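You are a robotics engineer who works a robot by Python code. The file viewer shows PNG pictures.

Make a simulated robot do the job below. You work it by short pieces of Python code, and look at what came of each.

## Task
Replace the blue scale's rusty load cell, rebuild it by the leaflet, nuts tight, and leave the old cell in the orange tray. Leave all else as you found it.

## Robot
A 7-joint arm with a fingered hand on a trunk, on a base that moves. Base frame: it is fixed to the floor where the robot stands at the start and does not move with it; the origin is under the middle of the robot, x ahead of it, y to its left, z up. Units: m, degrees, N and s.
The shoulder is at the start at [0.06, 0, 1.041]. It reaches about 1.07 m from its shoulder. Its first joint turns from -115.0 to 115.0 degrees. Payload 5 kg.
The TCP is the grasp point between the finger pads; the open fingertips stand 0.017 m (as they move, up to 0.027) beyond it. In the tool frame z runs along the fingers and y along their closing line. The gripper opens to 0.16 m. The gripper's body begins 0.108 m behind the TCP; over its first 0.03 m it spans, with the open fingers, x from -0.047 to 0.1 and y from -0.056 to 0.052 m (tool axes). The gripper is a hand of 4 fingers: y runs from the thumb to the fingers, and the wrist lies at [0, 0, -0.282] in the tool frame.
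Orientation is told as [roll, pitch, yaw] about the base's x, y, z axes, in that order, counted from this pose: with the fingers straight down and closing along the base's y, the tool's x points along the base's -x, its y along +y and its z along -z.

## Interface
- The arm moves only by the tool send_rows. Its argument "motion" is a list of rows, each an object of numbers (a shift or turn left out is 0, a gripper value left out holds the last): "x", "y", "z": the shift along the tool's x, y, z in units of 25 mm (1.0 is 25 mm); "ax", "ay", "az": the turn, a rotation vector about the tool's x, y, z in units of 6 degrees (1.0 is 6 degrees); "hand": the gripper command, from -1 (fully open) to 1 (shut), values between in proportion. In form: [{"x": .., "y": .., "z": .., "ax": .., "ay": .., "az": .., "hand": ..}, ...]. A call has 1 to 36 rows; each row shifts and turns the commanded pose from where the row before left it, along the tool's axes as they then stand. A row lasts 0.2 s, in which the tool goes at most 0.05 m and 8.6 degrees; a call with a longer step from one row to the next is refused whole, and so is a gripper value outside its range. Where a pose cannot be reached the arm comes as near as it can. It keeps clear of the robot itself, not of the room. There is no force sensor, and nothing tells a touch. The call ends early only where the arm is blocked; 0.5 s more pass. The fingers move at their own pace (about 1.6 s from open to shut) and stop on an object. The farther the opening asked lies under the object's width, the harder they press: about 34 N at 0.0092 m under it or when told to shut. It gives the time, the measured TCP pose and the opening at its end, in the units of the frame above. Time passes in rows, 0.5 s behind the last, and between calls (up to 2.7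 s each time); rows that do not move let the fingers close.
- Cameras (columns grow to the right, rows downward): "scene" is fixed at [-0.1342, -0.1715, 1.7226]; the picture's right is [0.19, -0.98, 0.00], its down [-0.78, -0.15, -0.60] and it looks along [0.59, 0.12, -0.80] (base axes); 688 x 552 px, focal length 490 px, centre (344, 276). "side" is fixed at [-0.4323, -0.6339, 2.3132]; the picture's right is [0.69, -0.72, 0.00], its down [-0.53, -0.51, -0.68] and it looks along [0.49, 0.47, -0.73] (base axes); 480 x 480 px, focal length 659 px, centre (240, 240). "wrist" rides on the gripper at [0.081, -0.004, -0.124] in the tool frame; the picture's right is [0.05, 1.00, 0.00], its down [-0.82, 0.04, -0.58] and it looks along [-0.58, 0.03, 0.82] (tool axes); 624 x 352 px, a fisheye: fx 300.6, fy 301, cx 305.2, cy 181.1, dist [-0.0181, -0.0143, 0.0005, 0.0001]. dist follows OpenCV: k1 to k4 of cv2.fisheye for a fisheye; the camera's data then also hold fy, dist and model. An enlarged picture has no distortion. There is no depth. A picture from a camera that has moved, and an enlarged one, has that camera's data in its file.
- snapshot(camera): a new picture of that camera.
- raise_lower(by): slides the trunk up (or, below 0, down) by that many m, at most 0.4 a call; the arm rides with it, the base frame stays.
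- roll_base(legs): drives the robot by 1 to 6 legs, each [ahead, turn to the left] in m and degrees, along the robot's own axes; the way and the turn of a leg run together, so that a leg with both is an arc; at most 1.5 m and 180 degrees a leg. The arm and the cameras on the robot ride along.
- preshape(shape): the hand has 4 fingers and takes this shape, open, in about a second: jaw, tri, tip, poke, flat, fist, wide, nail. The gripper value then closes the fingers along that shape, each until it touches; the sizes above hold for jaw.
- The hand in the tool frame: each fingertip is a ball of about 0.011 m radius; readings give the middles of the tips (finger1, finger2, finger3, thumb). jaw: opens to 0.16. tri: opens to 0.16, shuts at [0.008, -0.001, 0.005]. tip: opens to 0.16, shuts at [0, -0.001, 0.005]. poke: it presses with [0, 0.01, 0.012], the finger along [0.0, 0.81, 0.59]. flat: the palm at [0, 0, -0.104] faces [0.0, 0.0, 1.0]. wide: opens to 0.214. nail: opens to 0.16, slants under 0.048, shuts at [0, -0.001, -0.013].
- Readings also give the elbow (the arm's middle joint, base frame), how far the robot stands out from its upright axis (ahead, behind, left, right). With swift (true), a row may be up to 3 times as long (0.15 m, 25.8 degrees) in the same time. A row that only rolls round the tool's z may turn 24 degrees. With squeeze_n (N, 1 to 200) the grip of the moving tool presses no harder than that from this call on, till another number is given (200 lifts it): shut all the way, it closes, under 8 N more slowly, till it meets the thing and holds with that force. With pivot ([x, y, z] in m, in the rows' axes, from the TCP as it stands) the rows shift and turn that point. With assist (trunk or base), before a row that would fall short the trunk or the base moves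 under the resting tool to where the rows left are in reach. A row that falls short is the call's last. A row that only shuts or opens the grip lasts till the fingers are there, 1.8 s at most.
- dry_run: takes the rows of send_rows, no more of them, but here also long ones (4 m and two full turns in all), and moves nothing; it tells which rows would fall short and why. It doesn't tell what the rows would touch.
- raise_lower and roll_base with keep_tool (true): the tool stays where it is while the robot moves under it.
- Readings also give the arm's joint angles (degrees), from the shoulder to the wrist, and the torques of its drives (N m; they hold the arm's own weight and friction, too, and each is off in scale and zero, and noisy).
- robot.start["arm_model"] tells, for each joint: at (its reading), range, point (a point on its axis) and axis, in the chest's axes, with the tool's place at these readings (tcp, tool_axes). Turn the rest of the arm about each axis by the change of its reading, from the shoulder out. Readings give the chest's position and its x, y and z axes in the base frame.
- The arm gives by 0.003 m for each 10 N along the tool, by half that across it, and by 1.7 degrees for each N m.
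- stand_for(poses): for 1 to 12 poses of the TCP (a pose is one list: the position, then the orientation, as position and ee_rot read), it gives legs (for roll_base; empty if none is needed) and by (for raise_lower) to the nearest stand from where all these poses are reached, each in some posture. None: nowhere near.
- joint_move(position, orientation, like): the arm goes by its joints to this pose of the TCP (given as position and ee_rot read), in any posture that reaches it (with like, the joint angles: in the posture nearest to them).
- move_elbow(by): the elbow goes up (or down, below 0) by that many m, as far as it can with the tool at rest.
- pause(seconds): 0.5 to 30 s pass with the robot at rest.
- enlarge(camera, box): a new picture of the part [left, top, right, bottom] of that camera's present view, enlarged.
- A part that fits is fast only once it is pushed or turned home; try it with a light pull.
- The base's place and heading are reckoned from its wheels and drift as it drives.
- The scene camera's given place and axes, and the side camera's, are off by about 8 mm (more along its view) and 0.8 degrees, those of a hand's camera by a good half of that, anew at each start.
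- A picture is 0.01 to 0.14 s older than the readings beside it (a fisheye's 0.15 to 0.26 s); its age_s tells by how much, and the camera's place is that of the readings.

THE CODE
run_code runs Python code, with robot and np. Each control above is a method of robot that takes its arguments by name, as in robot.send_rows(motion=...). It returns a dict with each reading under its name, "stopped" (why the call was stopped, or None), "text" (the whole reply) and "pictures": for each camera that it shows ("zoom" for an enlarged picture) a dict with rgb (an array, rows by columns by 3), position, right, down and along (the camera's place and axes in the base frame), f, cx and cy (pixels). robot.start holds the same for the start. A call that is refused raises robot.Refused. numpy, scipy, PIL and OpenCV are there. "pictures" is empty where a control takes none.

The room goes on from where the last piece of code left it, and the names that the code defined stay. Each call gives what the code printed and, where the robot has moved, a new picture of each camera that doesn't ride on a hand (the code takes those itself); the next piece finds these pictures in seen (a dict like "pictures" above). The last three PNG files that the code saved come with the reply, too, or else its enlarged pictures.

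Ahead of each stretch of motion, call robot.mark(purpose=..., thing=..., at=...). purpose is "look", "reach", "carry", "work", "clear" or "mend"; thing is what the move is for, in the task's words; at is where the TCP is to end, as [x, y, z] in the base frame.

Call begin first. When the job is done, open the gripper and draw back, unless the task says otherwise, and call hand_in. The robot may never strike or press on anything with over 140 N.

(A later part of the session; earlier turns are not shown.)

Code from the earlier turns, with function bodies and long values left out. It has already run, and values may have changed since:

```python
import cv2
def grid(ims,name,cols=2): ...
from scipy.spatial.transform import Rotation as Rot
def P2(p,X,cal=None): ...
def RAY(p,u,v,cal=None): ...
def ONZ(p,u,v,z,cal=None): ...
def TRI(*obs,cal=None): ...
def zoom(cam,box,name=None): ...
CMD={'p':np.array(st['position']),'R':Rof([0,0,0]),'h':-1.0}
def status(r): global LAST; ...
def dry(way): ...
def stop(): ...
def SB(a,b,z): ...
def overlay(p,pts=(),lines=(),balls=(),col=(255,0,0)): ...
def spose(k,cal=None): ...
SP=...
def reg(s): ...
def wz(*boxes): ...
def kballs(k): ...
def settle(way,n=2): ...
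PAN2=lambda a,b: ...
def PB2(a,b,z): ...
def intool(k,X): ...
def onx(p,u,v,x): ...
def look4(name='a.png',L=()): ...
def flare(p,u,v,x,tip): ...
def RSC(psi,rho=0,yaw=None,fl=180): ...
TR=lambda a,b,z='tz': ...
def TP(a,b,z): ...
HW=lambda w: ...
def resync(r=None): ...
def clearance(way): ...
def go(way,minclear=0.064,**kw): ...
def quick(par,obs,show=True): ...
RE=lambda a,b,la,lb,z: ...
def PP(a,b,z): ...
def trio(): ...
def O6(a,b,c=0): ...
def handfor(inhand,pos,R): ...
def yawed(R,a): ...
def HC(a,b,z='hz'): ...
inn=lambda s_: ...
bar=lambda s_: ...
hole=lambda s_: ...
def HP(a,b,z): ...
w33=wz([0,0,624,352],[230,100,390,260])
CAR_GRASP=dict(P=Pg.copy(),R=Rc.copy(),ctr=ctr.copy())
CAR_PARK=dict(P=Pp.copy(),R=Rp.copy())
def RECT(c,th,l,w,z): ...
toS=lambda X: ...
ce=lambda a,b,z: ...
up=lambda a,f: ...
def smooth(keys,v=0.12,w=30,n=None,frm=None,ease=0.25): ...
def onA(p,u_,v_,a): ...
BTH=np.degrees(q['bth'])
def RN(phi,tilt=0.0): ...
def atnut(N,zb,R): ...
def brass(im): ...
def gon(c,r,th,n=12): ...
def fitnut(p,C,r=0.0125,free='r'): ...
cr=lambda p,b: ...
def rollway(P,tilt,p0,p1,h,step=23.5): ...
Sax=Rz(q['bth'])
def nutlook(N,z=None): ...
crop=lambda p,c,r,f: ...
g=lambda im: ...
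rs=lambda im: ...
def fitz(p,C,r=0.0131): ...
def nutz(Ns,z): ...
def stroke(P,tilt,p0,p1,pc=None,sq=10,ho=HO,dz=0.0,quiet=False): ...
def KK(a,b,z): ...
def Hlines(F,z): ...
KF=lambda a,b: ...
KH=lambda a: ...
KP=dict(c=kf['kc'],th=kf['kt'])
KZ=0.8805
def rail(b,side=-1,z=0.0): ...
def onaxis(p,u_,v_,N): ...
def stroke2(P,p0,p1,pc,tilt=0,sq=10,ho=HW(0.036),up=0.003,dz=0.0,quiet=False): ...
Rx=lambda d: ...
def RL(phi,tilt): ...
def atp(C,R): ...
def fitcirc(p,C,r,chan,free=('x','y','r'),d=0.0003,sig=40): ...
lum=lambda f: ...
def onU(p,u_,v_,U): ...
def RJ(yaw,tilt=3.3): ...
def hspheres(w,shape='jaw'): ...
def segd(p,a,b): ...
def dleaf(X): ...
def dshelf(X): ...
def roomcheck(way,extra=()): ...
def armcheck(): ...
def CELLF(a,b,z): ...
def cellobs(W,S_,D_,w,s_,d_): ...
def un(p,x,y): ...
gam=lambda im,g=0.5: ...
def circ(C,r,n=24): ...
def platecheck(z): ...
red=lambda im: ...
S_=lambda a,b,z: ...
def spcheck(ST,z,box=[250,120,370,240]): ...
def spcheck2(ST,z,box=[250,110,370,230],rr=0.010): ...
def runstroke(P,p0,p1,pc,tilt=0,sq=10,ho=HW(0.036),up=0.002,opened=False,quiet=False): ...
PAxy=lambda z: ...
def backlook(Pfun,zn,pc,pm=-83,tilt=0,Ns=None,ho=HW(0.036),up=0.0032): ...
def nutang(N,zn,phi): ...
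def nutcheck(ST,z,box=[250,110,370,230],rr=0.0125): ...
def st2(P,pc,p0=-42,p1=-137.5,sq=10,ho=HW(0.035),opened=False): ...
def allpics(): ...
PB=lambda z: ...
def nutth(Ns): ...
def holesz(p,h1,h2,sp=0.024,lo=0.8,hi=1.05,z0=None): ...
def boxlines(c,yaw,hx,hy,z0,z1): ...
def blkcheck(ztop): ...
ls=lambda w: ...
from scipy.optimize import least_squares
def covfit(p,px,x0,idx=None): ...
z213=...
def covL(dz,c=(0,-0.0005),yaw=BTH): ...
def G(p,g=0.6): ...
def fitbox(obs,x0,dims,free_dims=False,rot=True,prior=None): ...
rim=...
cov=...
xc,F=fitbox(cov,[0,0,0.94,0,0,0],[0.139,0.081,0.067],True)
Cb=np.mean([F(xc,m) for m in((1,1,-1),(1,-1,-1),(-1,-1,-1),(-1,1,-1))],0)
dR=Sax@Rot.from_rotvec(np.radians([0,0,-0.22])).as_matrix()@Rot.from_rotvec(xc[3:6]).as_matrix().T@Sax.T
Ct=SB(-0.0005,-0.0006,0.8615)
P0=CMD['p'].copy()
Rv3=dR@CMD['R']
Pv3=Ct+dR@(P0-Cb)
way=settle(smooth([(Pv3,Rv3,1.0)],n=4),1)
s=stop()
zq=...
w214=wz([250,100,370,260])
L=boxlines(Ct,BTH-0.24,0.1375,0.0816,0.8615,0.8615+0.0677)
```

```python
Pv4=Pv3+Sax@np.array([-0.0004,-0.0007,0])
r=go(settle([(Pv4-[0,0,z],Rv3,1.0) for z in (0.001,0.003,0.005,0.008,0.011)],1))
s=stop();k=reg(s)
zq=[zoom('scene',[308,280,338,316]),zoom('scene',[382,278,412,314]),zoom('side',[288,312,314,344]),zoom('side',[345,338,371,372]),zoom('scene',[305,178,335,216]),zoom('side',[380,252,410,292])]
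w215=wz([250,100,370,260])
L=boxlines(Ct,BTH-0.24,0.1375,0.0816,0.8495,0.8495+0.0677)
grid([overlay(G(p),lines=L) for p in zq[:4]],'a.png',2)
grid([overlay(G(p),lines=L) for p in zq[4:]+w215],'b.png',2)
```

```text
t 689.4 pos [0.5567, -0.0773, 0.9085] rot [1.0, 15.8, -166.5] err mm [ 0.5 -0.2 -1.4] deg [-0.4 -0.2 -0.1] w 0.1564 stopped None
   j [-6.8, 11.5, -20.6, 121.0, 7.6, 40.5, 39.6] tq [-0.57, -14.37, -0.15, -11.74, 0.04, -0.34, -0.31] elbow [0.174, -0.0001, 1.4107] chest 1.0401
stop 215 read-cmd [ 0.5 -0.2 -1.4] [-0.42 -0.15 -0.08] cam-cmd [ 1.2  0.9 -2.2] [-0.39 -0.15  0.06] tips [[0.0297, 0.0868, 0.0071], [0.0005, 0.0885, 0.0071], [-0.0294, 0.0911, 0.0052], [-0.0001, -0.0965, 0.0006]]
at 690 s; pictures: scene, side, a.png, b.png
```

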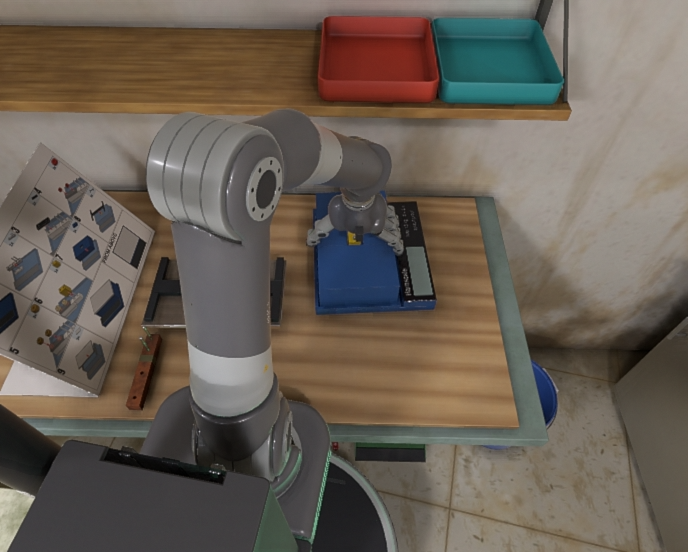

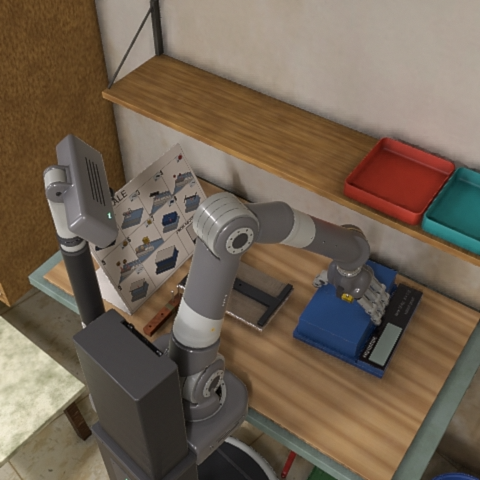

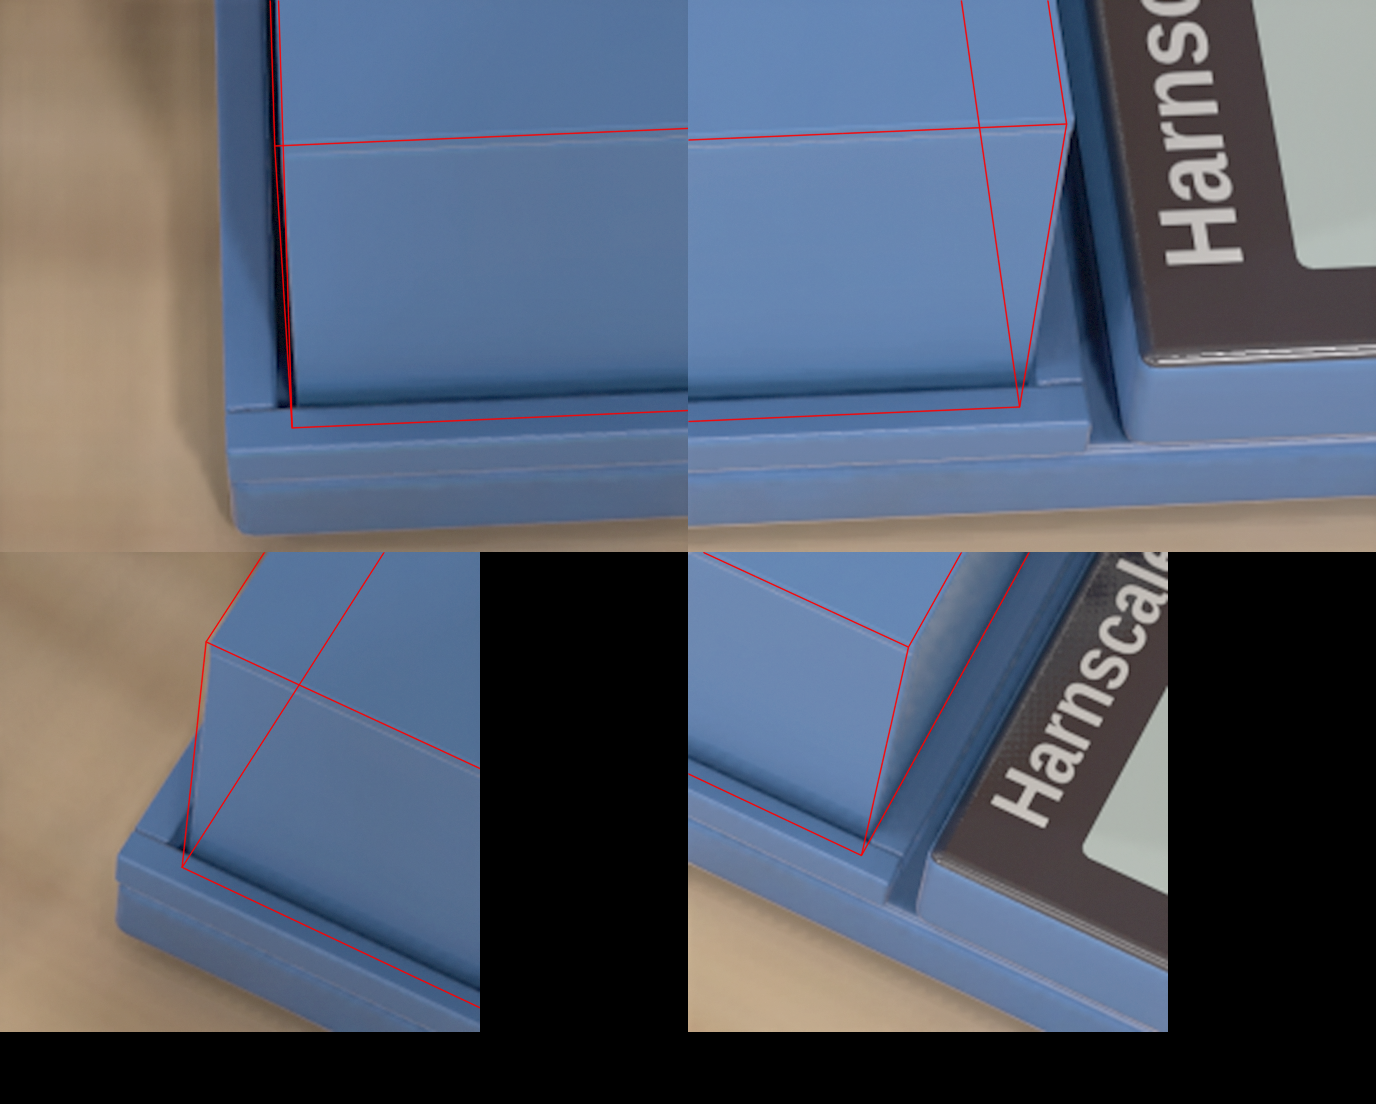

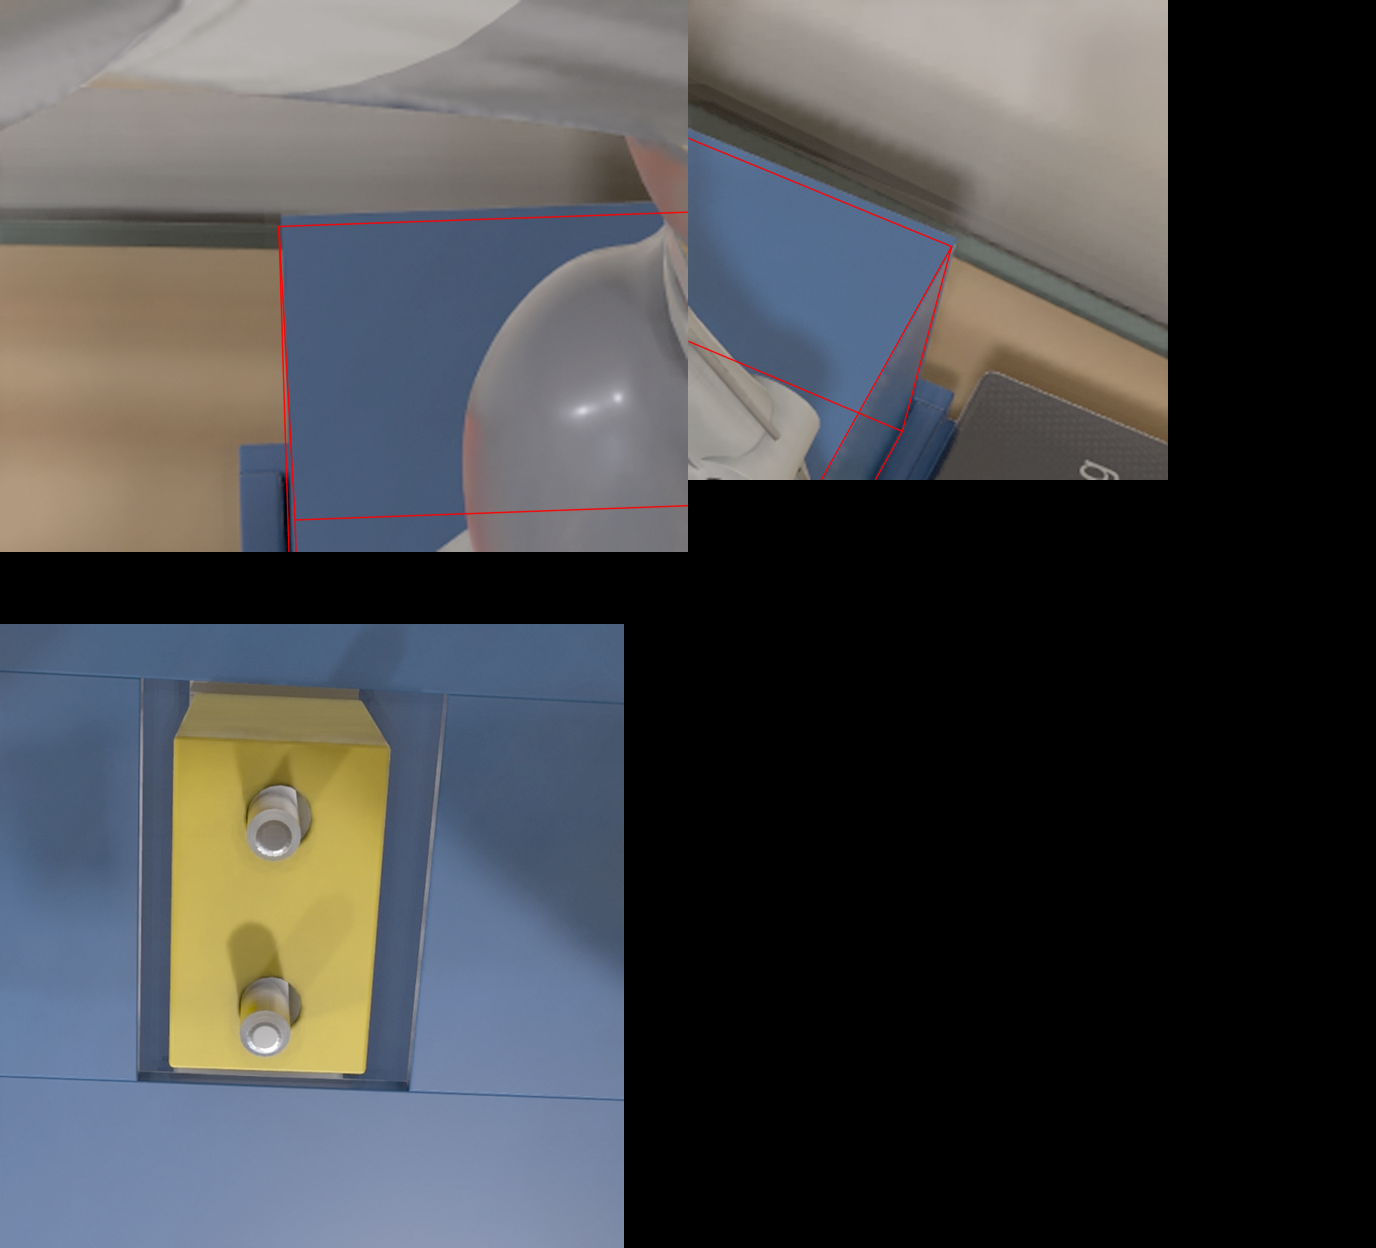

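```python
Pv5=Pv4+Sax@np.array([-0.0005,0.0005,-0.0138])
r=go([(Pv5,Rv3,1.0),(Pv5,Rv3,1.0)])
robot.mark(purpose='clear',thing='blue cover',at=[float(x) for x in Pv5+[0,0,0.04]])
r=go([(Pv5,Rv3,-0.82),(Pv5+[0,0,0.004],Rv3,-0.82)])
s=stop();k=reg(s)
zq=[zoom('scene',[308,280,338,316]),zoom('scene',[382,278,412,314]),zoom('side',[288,312,314,344]),zoom('side',[345,338,371,372]),zoom('scene',[305,178,335,216]),zoom('side',[380,252,410,292])]
w216=wz([250,100,370,260])
L=boxlines(Ct,BTH-0.24,0.1375,0.0816,0.8495,0.8495+0.0677)
grid([overlay(G(p),lines=L) for p in zq[:4]],'a.png',2)
grid([overlay(G(p),lines=L) for p in zq[4:]+w216],'b.png',2)
print(CAR_PARK,CAR_GRASP,KP)
```

```text
t 690.0 pos [0.5564, -0.0771, 0.908] rot [1.0, 15.9, -166.5] err mm [ 0.8 -0.4  0.9] deg [-0.4 -0.2 -0.1] w 0.1564 stopped None
   j [-6.8, 11.5, -20.6, 121.2, 7.8, 40.2, 39.5] tq [-0.79, -12.51, 0.45, -8.65, -0.08, 0.27, -0.29] elbow [0.174, -0.0001, 1.4107] chest 1.0402
t 691.6 pos [0.556, -0.0777, 0.9095] rot [0.9, 15.7, -166.5] err mm [ 0.4 -1.  -1.6] deg [-0.3 -0.  -0.1] w 0.1951 stopped None
   j [-6.9, 11.5, -20.7, 121.0, 7.4, 40.7, 39.7] tq [-0.71, -13.69, -0.21, -10.46, -0.07, -0.28, -0.31] elbow [0.174, -0.0001, 1.4107] chest 1.0401
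stop 216 read-cmd [ 0.4 -1.  -1.6] [-0.35 -0.03 -0.05] cam-cmd [-0.3  1.  -1.7] [-0.4  -0.05  0.03] tips [[0.0303, 0.1067, -0.0051], [0.0004, 0.1077, -0.0055], [-0.0304, 0.1074, -0.005], [-0.0005, -0.1092, -0.0079]]
{'P': array([0.40227719, 0.19060556, 0.886     ]), 'R': array([[-1.66060578e-01,  9.84807753e-01, -5.07698137e-02],
       [ 9.41776338e-01,  1.73648178e-01,  2.87929922e-01],
       [ 2.92371705e-01,  3.58052072e-17, -9.56304756e-01]])} {'P': array([ 0.55580542, -0.07399927,  0.938     ]), 'R': array([[ 9.29291723e-01,  2.36001486e-01,  2.84112992e-01],
       [ 2.25689343e-01, -9.71752694e-01,  6.90001567e-02],
       [ 2.92371705e-01,  3.58052072e-17, -9.56304756e-01]]), 'ctr': array([ 0.55721727, -0.07262732,  0.935     ])} {'c': array([0.39559255, 0.19166792]), 'th': np.float64(1.7513717626531595)}
at 692 s; pictures: scene, side, a.png, b.png
```

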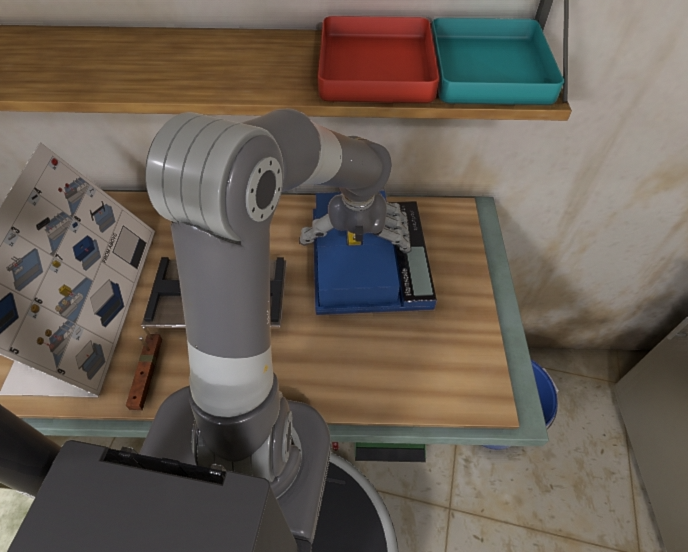

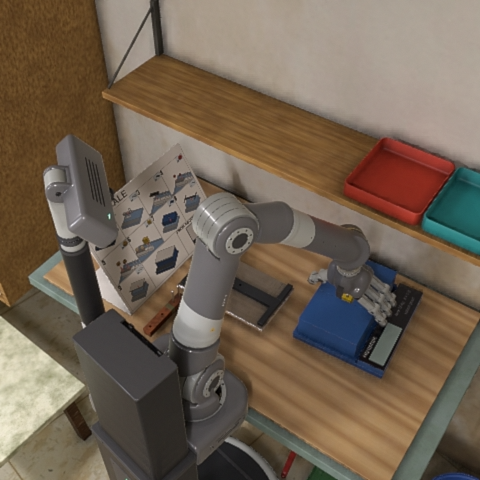

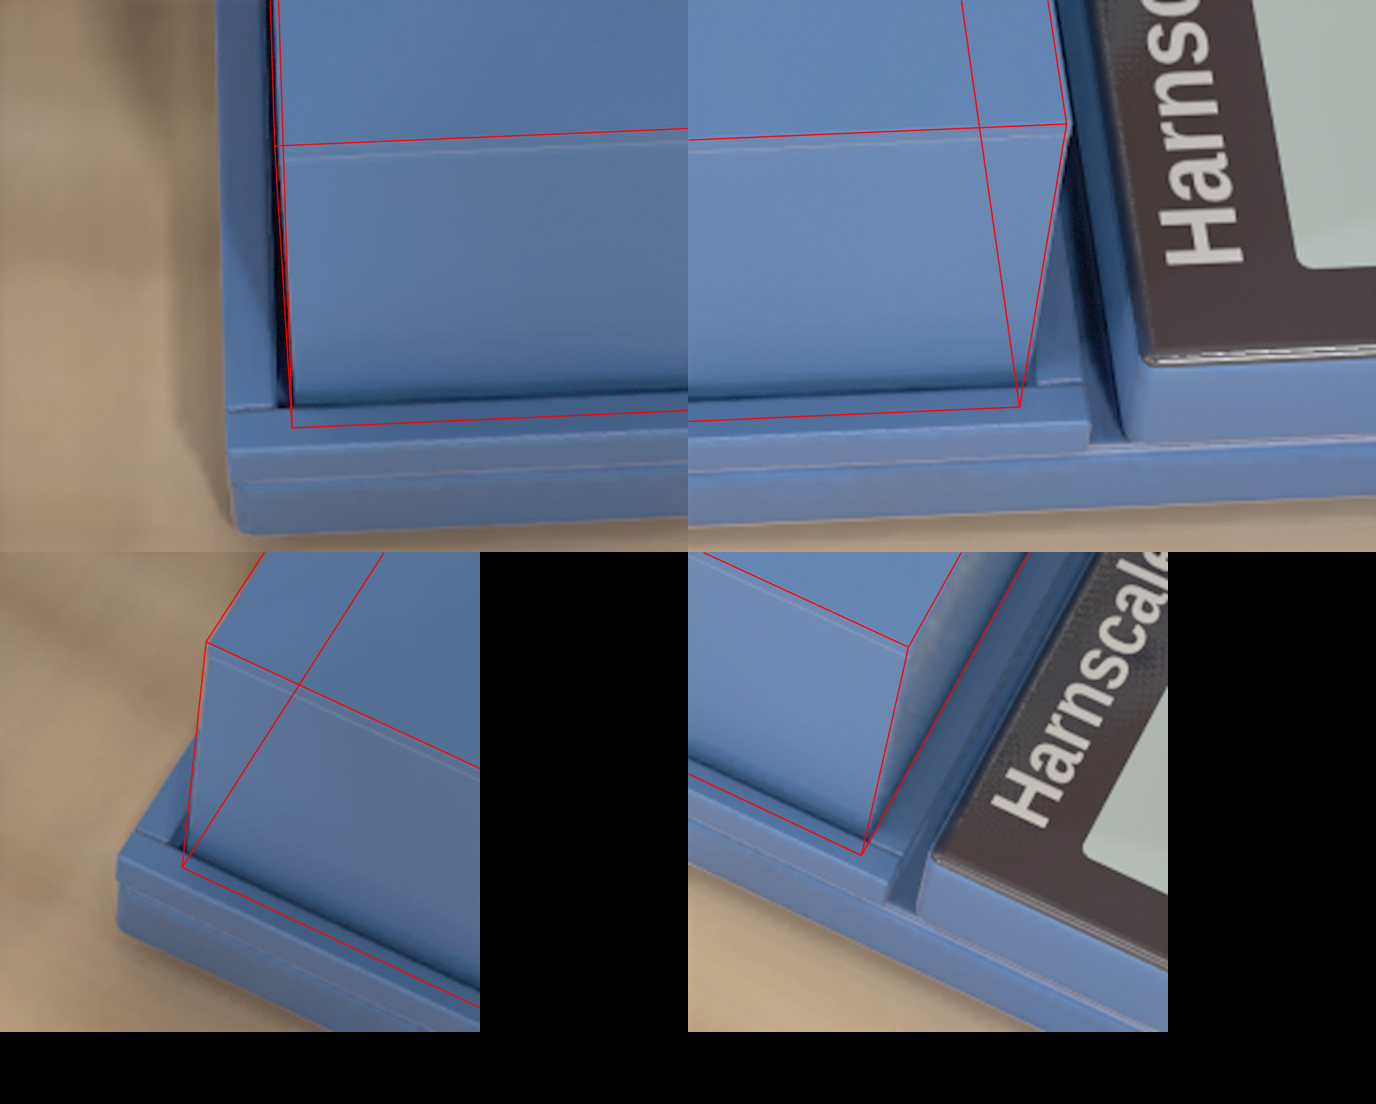

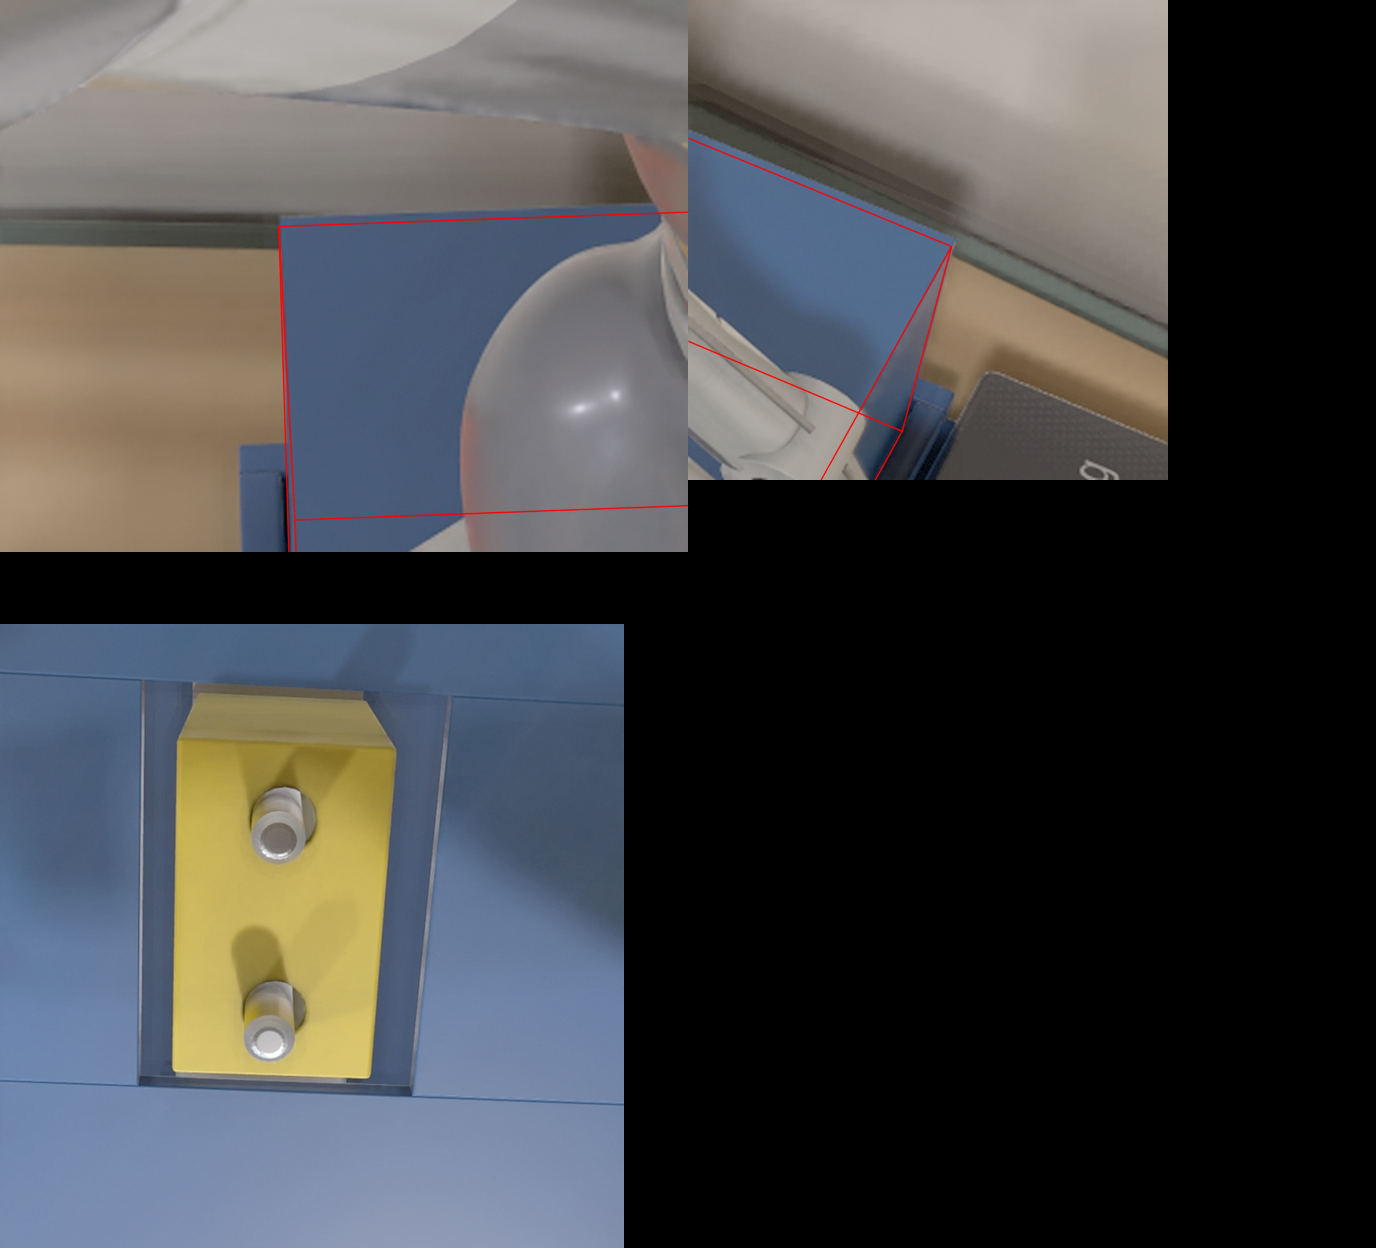

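```python
P0=CMD['p'].copy()
Pu=SB(-0.035,0.012,0.957)
robot.mark(purpose='clear',thing='blue cover',at=[float(x) for x in Pu])
way=smooth([(P0+[-0.002,0,0.026],RSC(17,-1,13.7),-0.82),(Pu,RSC(17,0,18),-0.82)],n=5); print(clearance(way))
r=go(way)
r=robot.preshape(shape='tip'); CMD['h']=-1; status(r)
s=stop();k=reg(s)
w217=wz([0,0,624,352],[60,120,220,280])
z217=[zoom('side',[195,240,305,340])]
grid([overlay(p,lines=Hlines(KK,KZ)) for p in w217+z217]+[overlay(w33[1])],'a.png',2)
for kk in range(31,38): s_=SP['s%d'%kk]; print(kk,np.round(s_['cmd'][0],4),s_['r']['position'],s_['r']['gripper_width'],s_['r']['joint torques'],s_['tips'][[1,3]].tolist())
```

```text
0.07755246839648158
t 693.0 pos [0.5204, -0.0679, 0.9546] rot [-0.1, 16.9, -162.3] err mm [ 1.7  2.5 -2.4] deg [ 0.1  0.1 -0.3] w 0.195 stopped None
   j [-6.8, 2.2, -21.0, 124.2, 2.7, 47.0, 35.7] tq [-0.18, -11.01, 0.6, -11.24, -0.05, -0.2, -0.32] elbow [0.1125, -0.0086, 1.4258] chest 1.0401
t 693.9 pos [0.5202, -0.0681, 0.9548] rot [-0.2, 16.9, -162.3] err mm [ 1.5  2.3 -2.2] deg [ 0.2  0.2 -0.2] w 0.1601 stopped None
   j [-6.8, 2.2, -21.0, 124.1, 2.6, 47.1, 35.7] tq [-0.24, -10.41, 0.6, -11.04, 0.01, -0.29, -0.36] elbow [0.1125, -0.0086, 1.4258] chest 1.0401
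stop 217 read-cmd [ 1.5  2.3 -2.2] [ 0.15  0.15 -0.24] cam-cmd [ 1.7  1.7 -1.4] [ 0.09  0.23 -0.2 ] tips [[0.0296, 0.1256, -0.015], [-0.0005, 0.0913, 0.006], [-0.0302, 0.1222, -0.0131], [0.0003, -0.0936, 0.0041]]
31 [ 0.5527 -0.075   0.975 ] [0.5526, -0.0739, 0.9759] 0.055 [-0.12, -11.2, 1.53, -11.07, -0.03, -0.38, -0.38] [[-0.0004, 0.0381, 0.0073], [0.0004, -0.041, 0.005]]
32 [ 0.5558 -0.074   0.938 ] [0.5539, -0.0737, 0.9385] 0.0282 [0.16, -11.03, 1.96, -10.1, -0.26, -0.34, -0.44] [[-0.0001, 0.0265, 0.0073], [-0.0006, -0.0278, 0.0037]]
33 [ 0.5558 -0.074   0.968 ] [0.555, -0.0741, 0.9691] 0.0264 [-0.46, -11.06, 2.02, -12.38, 0.04, -0.44, -0.37] [[0.0001, 0.0235, 0.0062], [0.0005, -0.0253, 0.0033]]
34 [0.4023 0.1906 0.904 ] [0.4031, 0.1901, 0.9034] 0.0264 [-0.39, -7.82, 1.84, -9.95, 0.46, 0.2, -0.41] [[0.0001, 0.0235, 0.0062], [-0.0001, -0.0254, 0.0032]]
35 [0.4023 0.1906 0.8865] [0.4022, 0.1904, 0.888] 0.0389 [0.26, -7.69, 2.36, -8.34, 0.14, -0.12, -0.36] [[-0.0008, 0.0196, 0.0008], [0.0001, -0.028, 0.0012]]
36 [0.4023 0.1906 0.889 ] [0.4021, 0.19, 0.8892] 0.0416 [-0.31, -6.96, 2.17, -8.5, 0.2, 0.47, -0.37] [[-0.0001, 0.0168, 0.0001], [0.0, -0.0308, 0.001]]
37 [0.4023 0.1906 0.911 ] [0.4023, 0.191, 0.9131] 0.0584 [-0.75, -6.09, 1.91, -9.59, 0.28, 0.1, -0.34] [[0.0005, 0.0391, 0.0062], [0.0001, -0.0432, 0.0045]]
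at 694 s; pictures: scene, side, a.png
```

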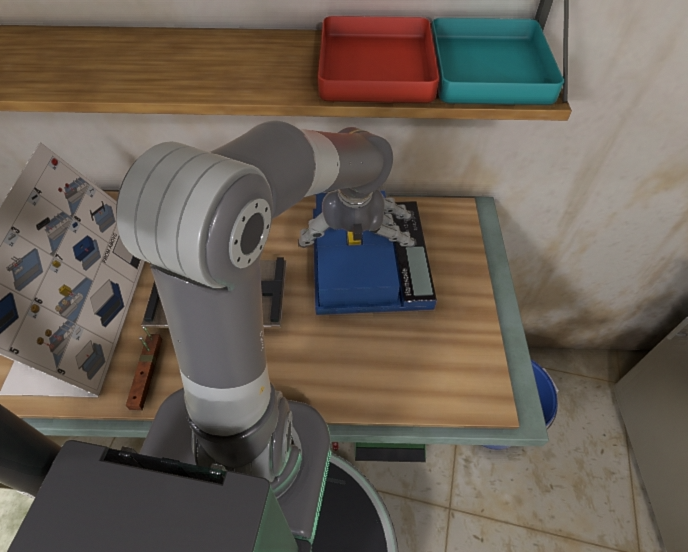

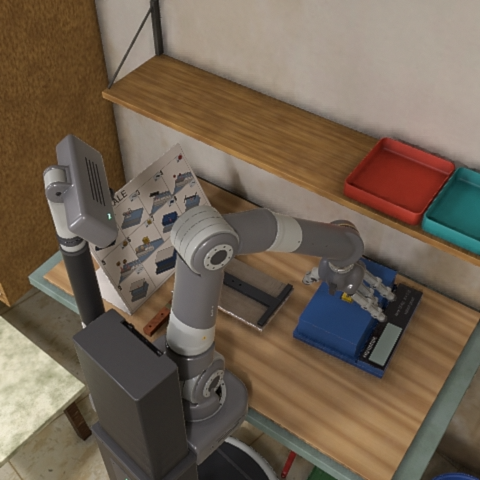

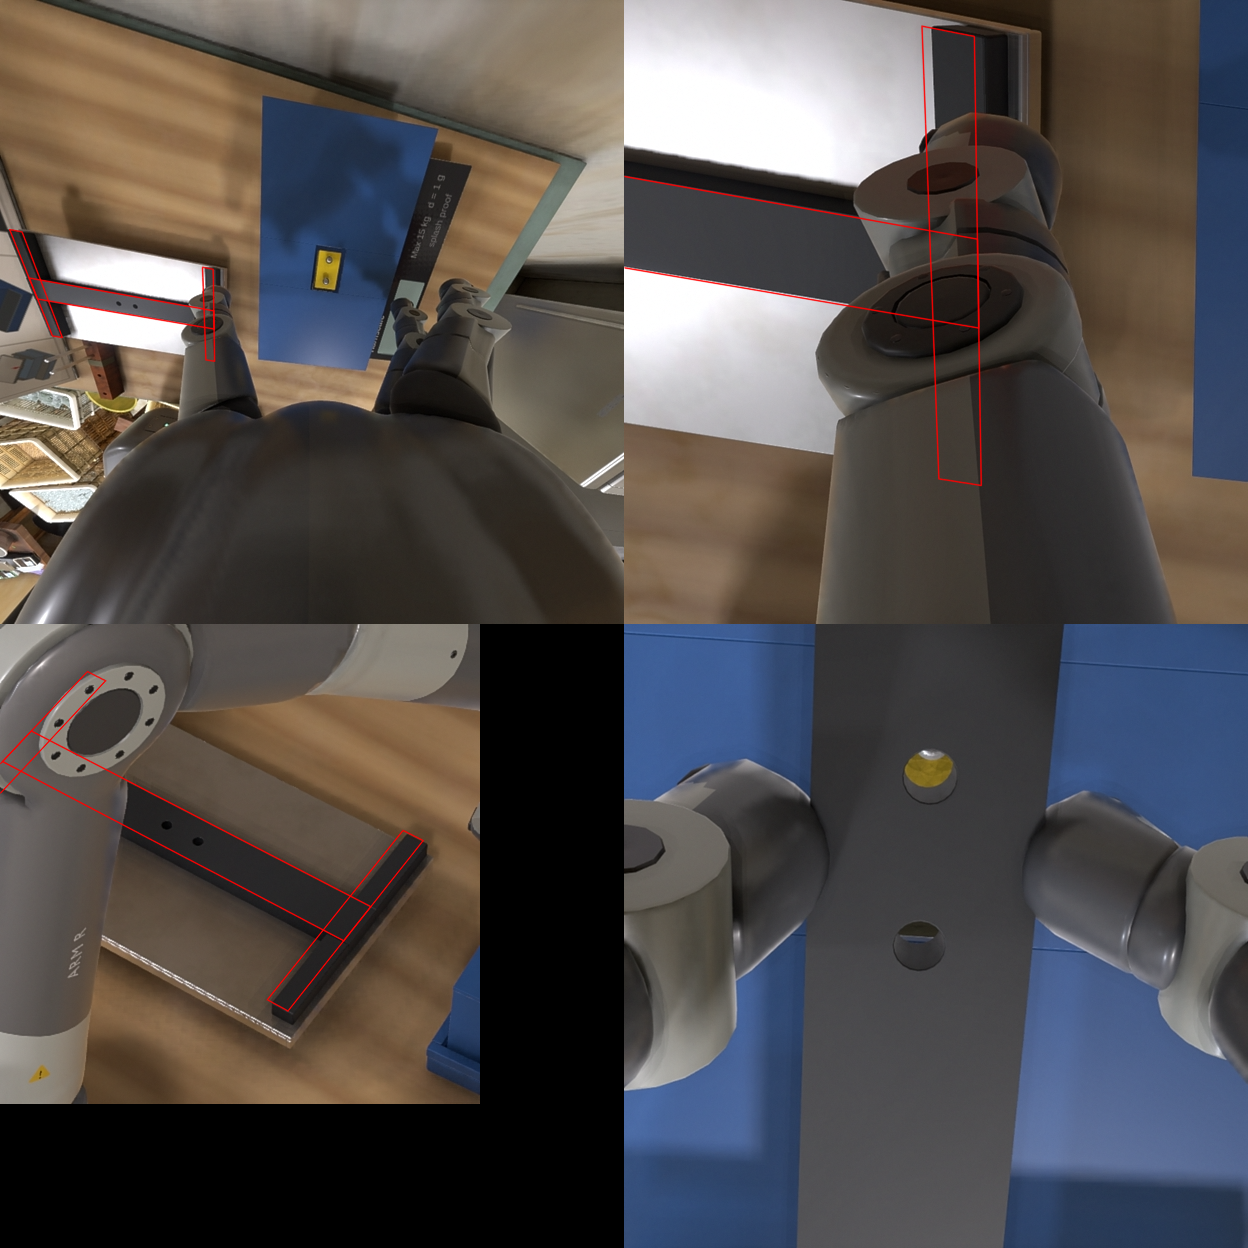

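```python
K1=ONZ(z217[0],167,825-624,KZ);K2=ONZ(z217[0],198,841.5-624,KZ); Kc=(K1+K2)/2; d=K1-K2; print(Kc,np.degrees(np.arctan2(d[1],d[0])),np.linalg.norm(d))
Rc2=RSC(17,0,100.3)
Pk=np.r_[Kc[:2],0.8895]-Rc2@np.array([0,-0.001,0])-np.r_[Rc2[:2,2]*0.005,0]
robot.mark(purpose='reach',thing='black carrier',at=[float(x) for x in Pk])
P0=CMD['p'].copy(); hk=HW(0.05)
keys=[(np.array([0.478,-0.005,0.958]),RSC(17,0,38),-0.6),(np.array([0.43,0.09,0.948]),RSC(17,0,68),-0.1),(Pk+[0.004,-0.02,0.035],RSC(17,0,94),hk),(Pk+[0,-0.001,0.010],Rc2,hk)]
way=settle(smooth(keys,v=0.14,w=36),1)
print(len(way),clearance(way)); print(roomcheck(way)); dry(way)
```

```text
[0.39513925 0.19134861 0.8805    ] 99.80513239781669 0.02412653706126566
17 0.1075828421262566
[[380 373 363 350 336 322 308 294 281 266 249 223 199 182 172 168 168]
 [ 53  57  62  68  73  76  77  77  75  73  69  65  61  61  63  64  64]]
every row is in reach
fingertips at the last pose, as now bent (base frame): [[0.516, 0.236, 0.921], [0.486, 0.208, 0.892], [0.523, 0.179, 0.902], [0.304, 0.174, 0.894]]
at 694 s; pictures: scene, side
```

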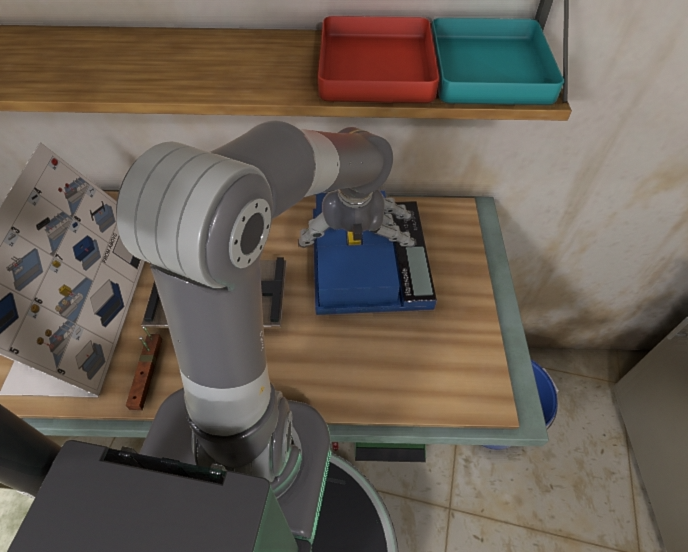

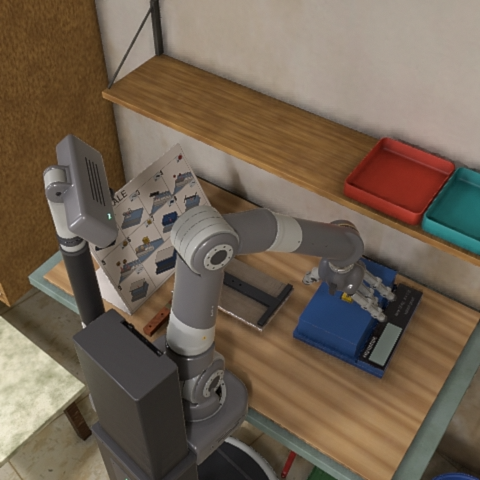

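```python
keys=[(np.array([0.478,-0.005,0.965]),RSC(17,0,38),-0.6),(np.array([0.43,0.09,0.955]),RSC(17,0,68),-0.1),(Pk+[0.004,-0.02,0.035],RSC(17,0,94),hk),(Pk+[0,-0.001,0.010],Rc2,hk)]
way=settle(smooth(keys,v=0.14,w=36),1)
r=go(way,squeeze_n=20)
s=stop();k=reg(s)
w218=wz([0,0,624,352],[230,100,390,260])
z218=[zoom('scene',[180,260,250,320]),zoom('side',[210,255,260,305])]
print([np.round(c,4) for c,_ in kballs(k)])
grid([overlay(G(p)) for p in w218+z218],'a.png',2)
```

```text
t 697.7 pos [0.3971, 0.189, 0.8972] rot [0.0, 16.9, -79.7] err mm [ 0.7 -0.1 -2.3] deg [-0.1 -0.   0. ] w 0.0501 stopped None
   j [-23.7, 4.1, -6.8, 132.0, 11.3, 52.3, -25.2] tq [-0.05, -10.66, 0.76, -9.18, 0.33, 0.15, -0.31] elbow [0.1247, 0.0234, 1.4235] chest 1.0401
stop 218 read-cmd [ 0.7 -0.1 -2.3] [-0.1  -0.02  0.  ] cam-cmd [-0.6  1.9 -0.6] [-0.02  0.1   0.15] tips [[0.0292, 0.1239, -0.0148], [0.0002, 0.0343, 0.0062], [-0.0293, 0.1246, -0.0152], [0.0, -0.0369, 0.0039]]
[array([0.5141, 0.2355, 0.9206]), array([0.4298, 0.1981, 0.8922]), array([0.5248, 0.1805, 0.904 ]), array([0.3599, 0.1844, 0.8944])]
at 698 s; pictures: scene, side, a.png
```

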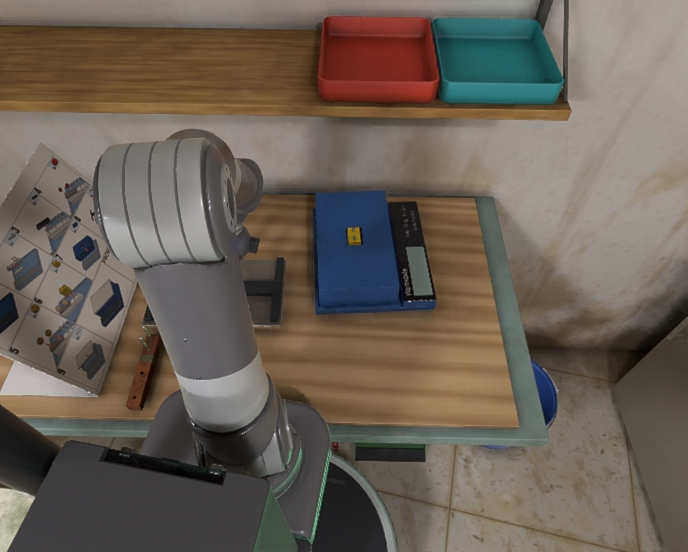

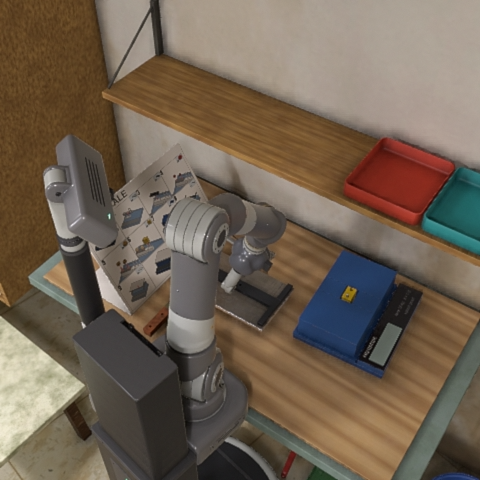

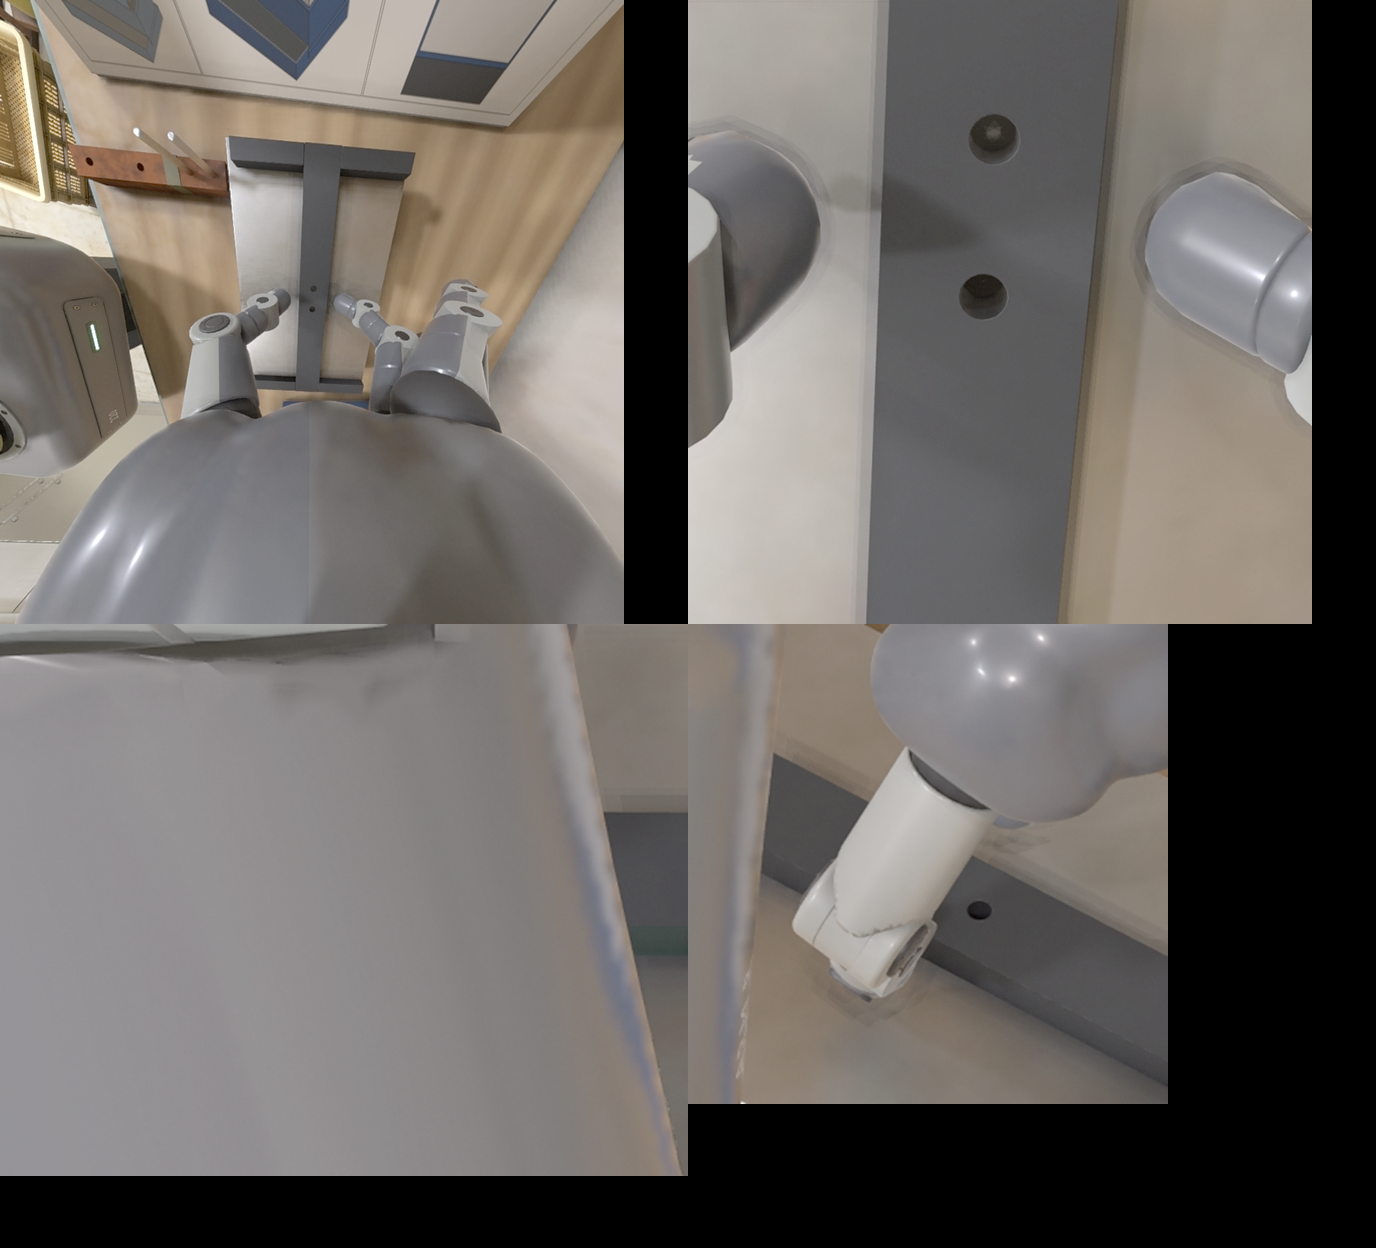

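```python
H1,H2=holesz(w218[1],(296,296),(306,138)); print(H1,H2,intool(k,(H1+H2)/2)); d=H2-H1; print(np.degrees(np.arctan2(d[1],d[0])))
r1,r2=holesz(w33[1],(295,321),(306,152)); print('seat grip',intool('s33',(r1+r2)/2),r1,SP['s33']['cam'][0])
n=np.array([np.cos(np.radians(10.3)),np.sin(np.radians(10.3)),0])
for p,t,b in ((z218[0],(660,925-624),(660,955-624)),(z218[1],(478,1055-624),(478,1085-624))):
    T=ONZ(p,*t,0.8805); o,dv=RAY(p,*b); B=o+dv*((T-o)@n)/(dv@n); print(T,B)
grid([cv2.resize(G(z218[0],0.5)['rgb'][150:400,560:688],None,fx=2.4,fy=2.4),cv2.resize(G(z218[1],0.5)['rgb'][280:480,280:480],None,fx=3,fy=3)],'a.png')
```

```text
[0.39787398 0.18011336 0.88108013] [0.39344292 0.20370076 0.88108013] [-0.00300107 -0.00039372  0.01684233]
100.63943633762297
seat grip [ 0.00068938 -0.00064698  0.00504312] [ 0.5451995  -0.07494844  0.96416344] [ 0.5549014  -0.07222849  0.96848811]
[0.39251777 0.11923836 0.8805    ] [0.39219752 0.12100059 0.8684321 ]
[0.39630491 0.10452738 0.8805    ] [0.39636275 0.10420912 0.86675431]
at 698 s; pictures: a.png
```

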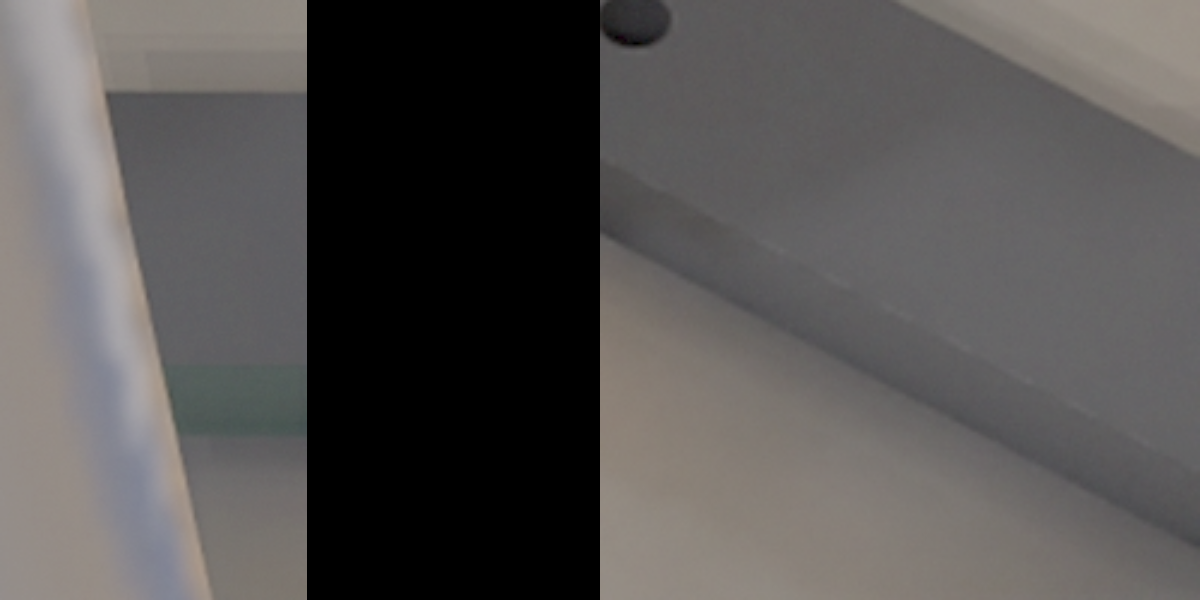

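```python
pa,Ra=spose(k); Kc=(H1+H2)/2
want=np.r_[Kc[:2],0]-Rc2@np.array([0,-0.001,0])-np.r_[Rc2[:2,2]*0.005,0]
Pk2=np.r_[(want-(pa-CMD['p']))[:2],CMD['p'][2]-0.0095]; print(Pk2-Pk)
hk=HW(0.040); P0=CMD['p'].copy()
r=go([(P0+(Pk2-P0)*0.2,Rc2,hk),(P0+(Pk2-P0)*0.6,Rc2,hk),(Pk2,Rc2,hk),(Pk2,Rc2,hk)])
s=stop();k=reg(s)
w219=wz([230,100,390,260])
z219=[zoom('side',[215,260,255,300])]
print([np.round(c,4) for c,_ in kballs(k)])
grid([overlay(G(p)) for p in w219+z219],'a.png',2)
```

```text
[ 0.00047558 -0.00032744  0.0005    ]
t 698.9 pos [0.3974, 0.1894, 0.8901] rot [-0.4, 17.0, -79.8] err mm [ 0.5 -0.4  0.1] deg [-0.1  0.4  0. ] w 0.0382 stopped None
   j [-23.7, 5.4, -6.7, 132.1, 12.4, 51.0, -25.6] tq [-0.5, -9.08, 0.7, -7.6, -0.03, 0.16, -0.38] elbow [0.13, 0.0264, 1.4213] chest 1.0401
stop 219 read-cmd [ 0.5 -0.4  0.1] [-0.07  0.38  0.02] cam-cmd [-0.1  0.6 -0.3] [-0.17  0.26  0.16] tips [[0.0302, 0.1226, -0.013], [-0.0002, 0.0295, 0.0066], [-0.0305, 0.1246, -0.0155], [0.0001, -0.0307, 0.0043]]
[array([0.5133, 0.2367, 0.9104]), array([0.4258, 0.1969, 0.8834]), array([0.5257, 0.1792, 0.8951]), array([0.3666, 0.1857, 0.886 ])]
at 699 s; pictures: scene, side, a.png
```

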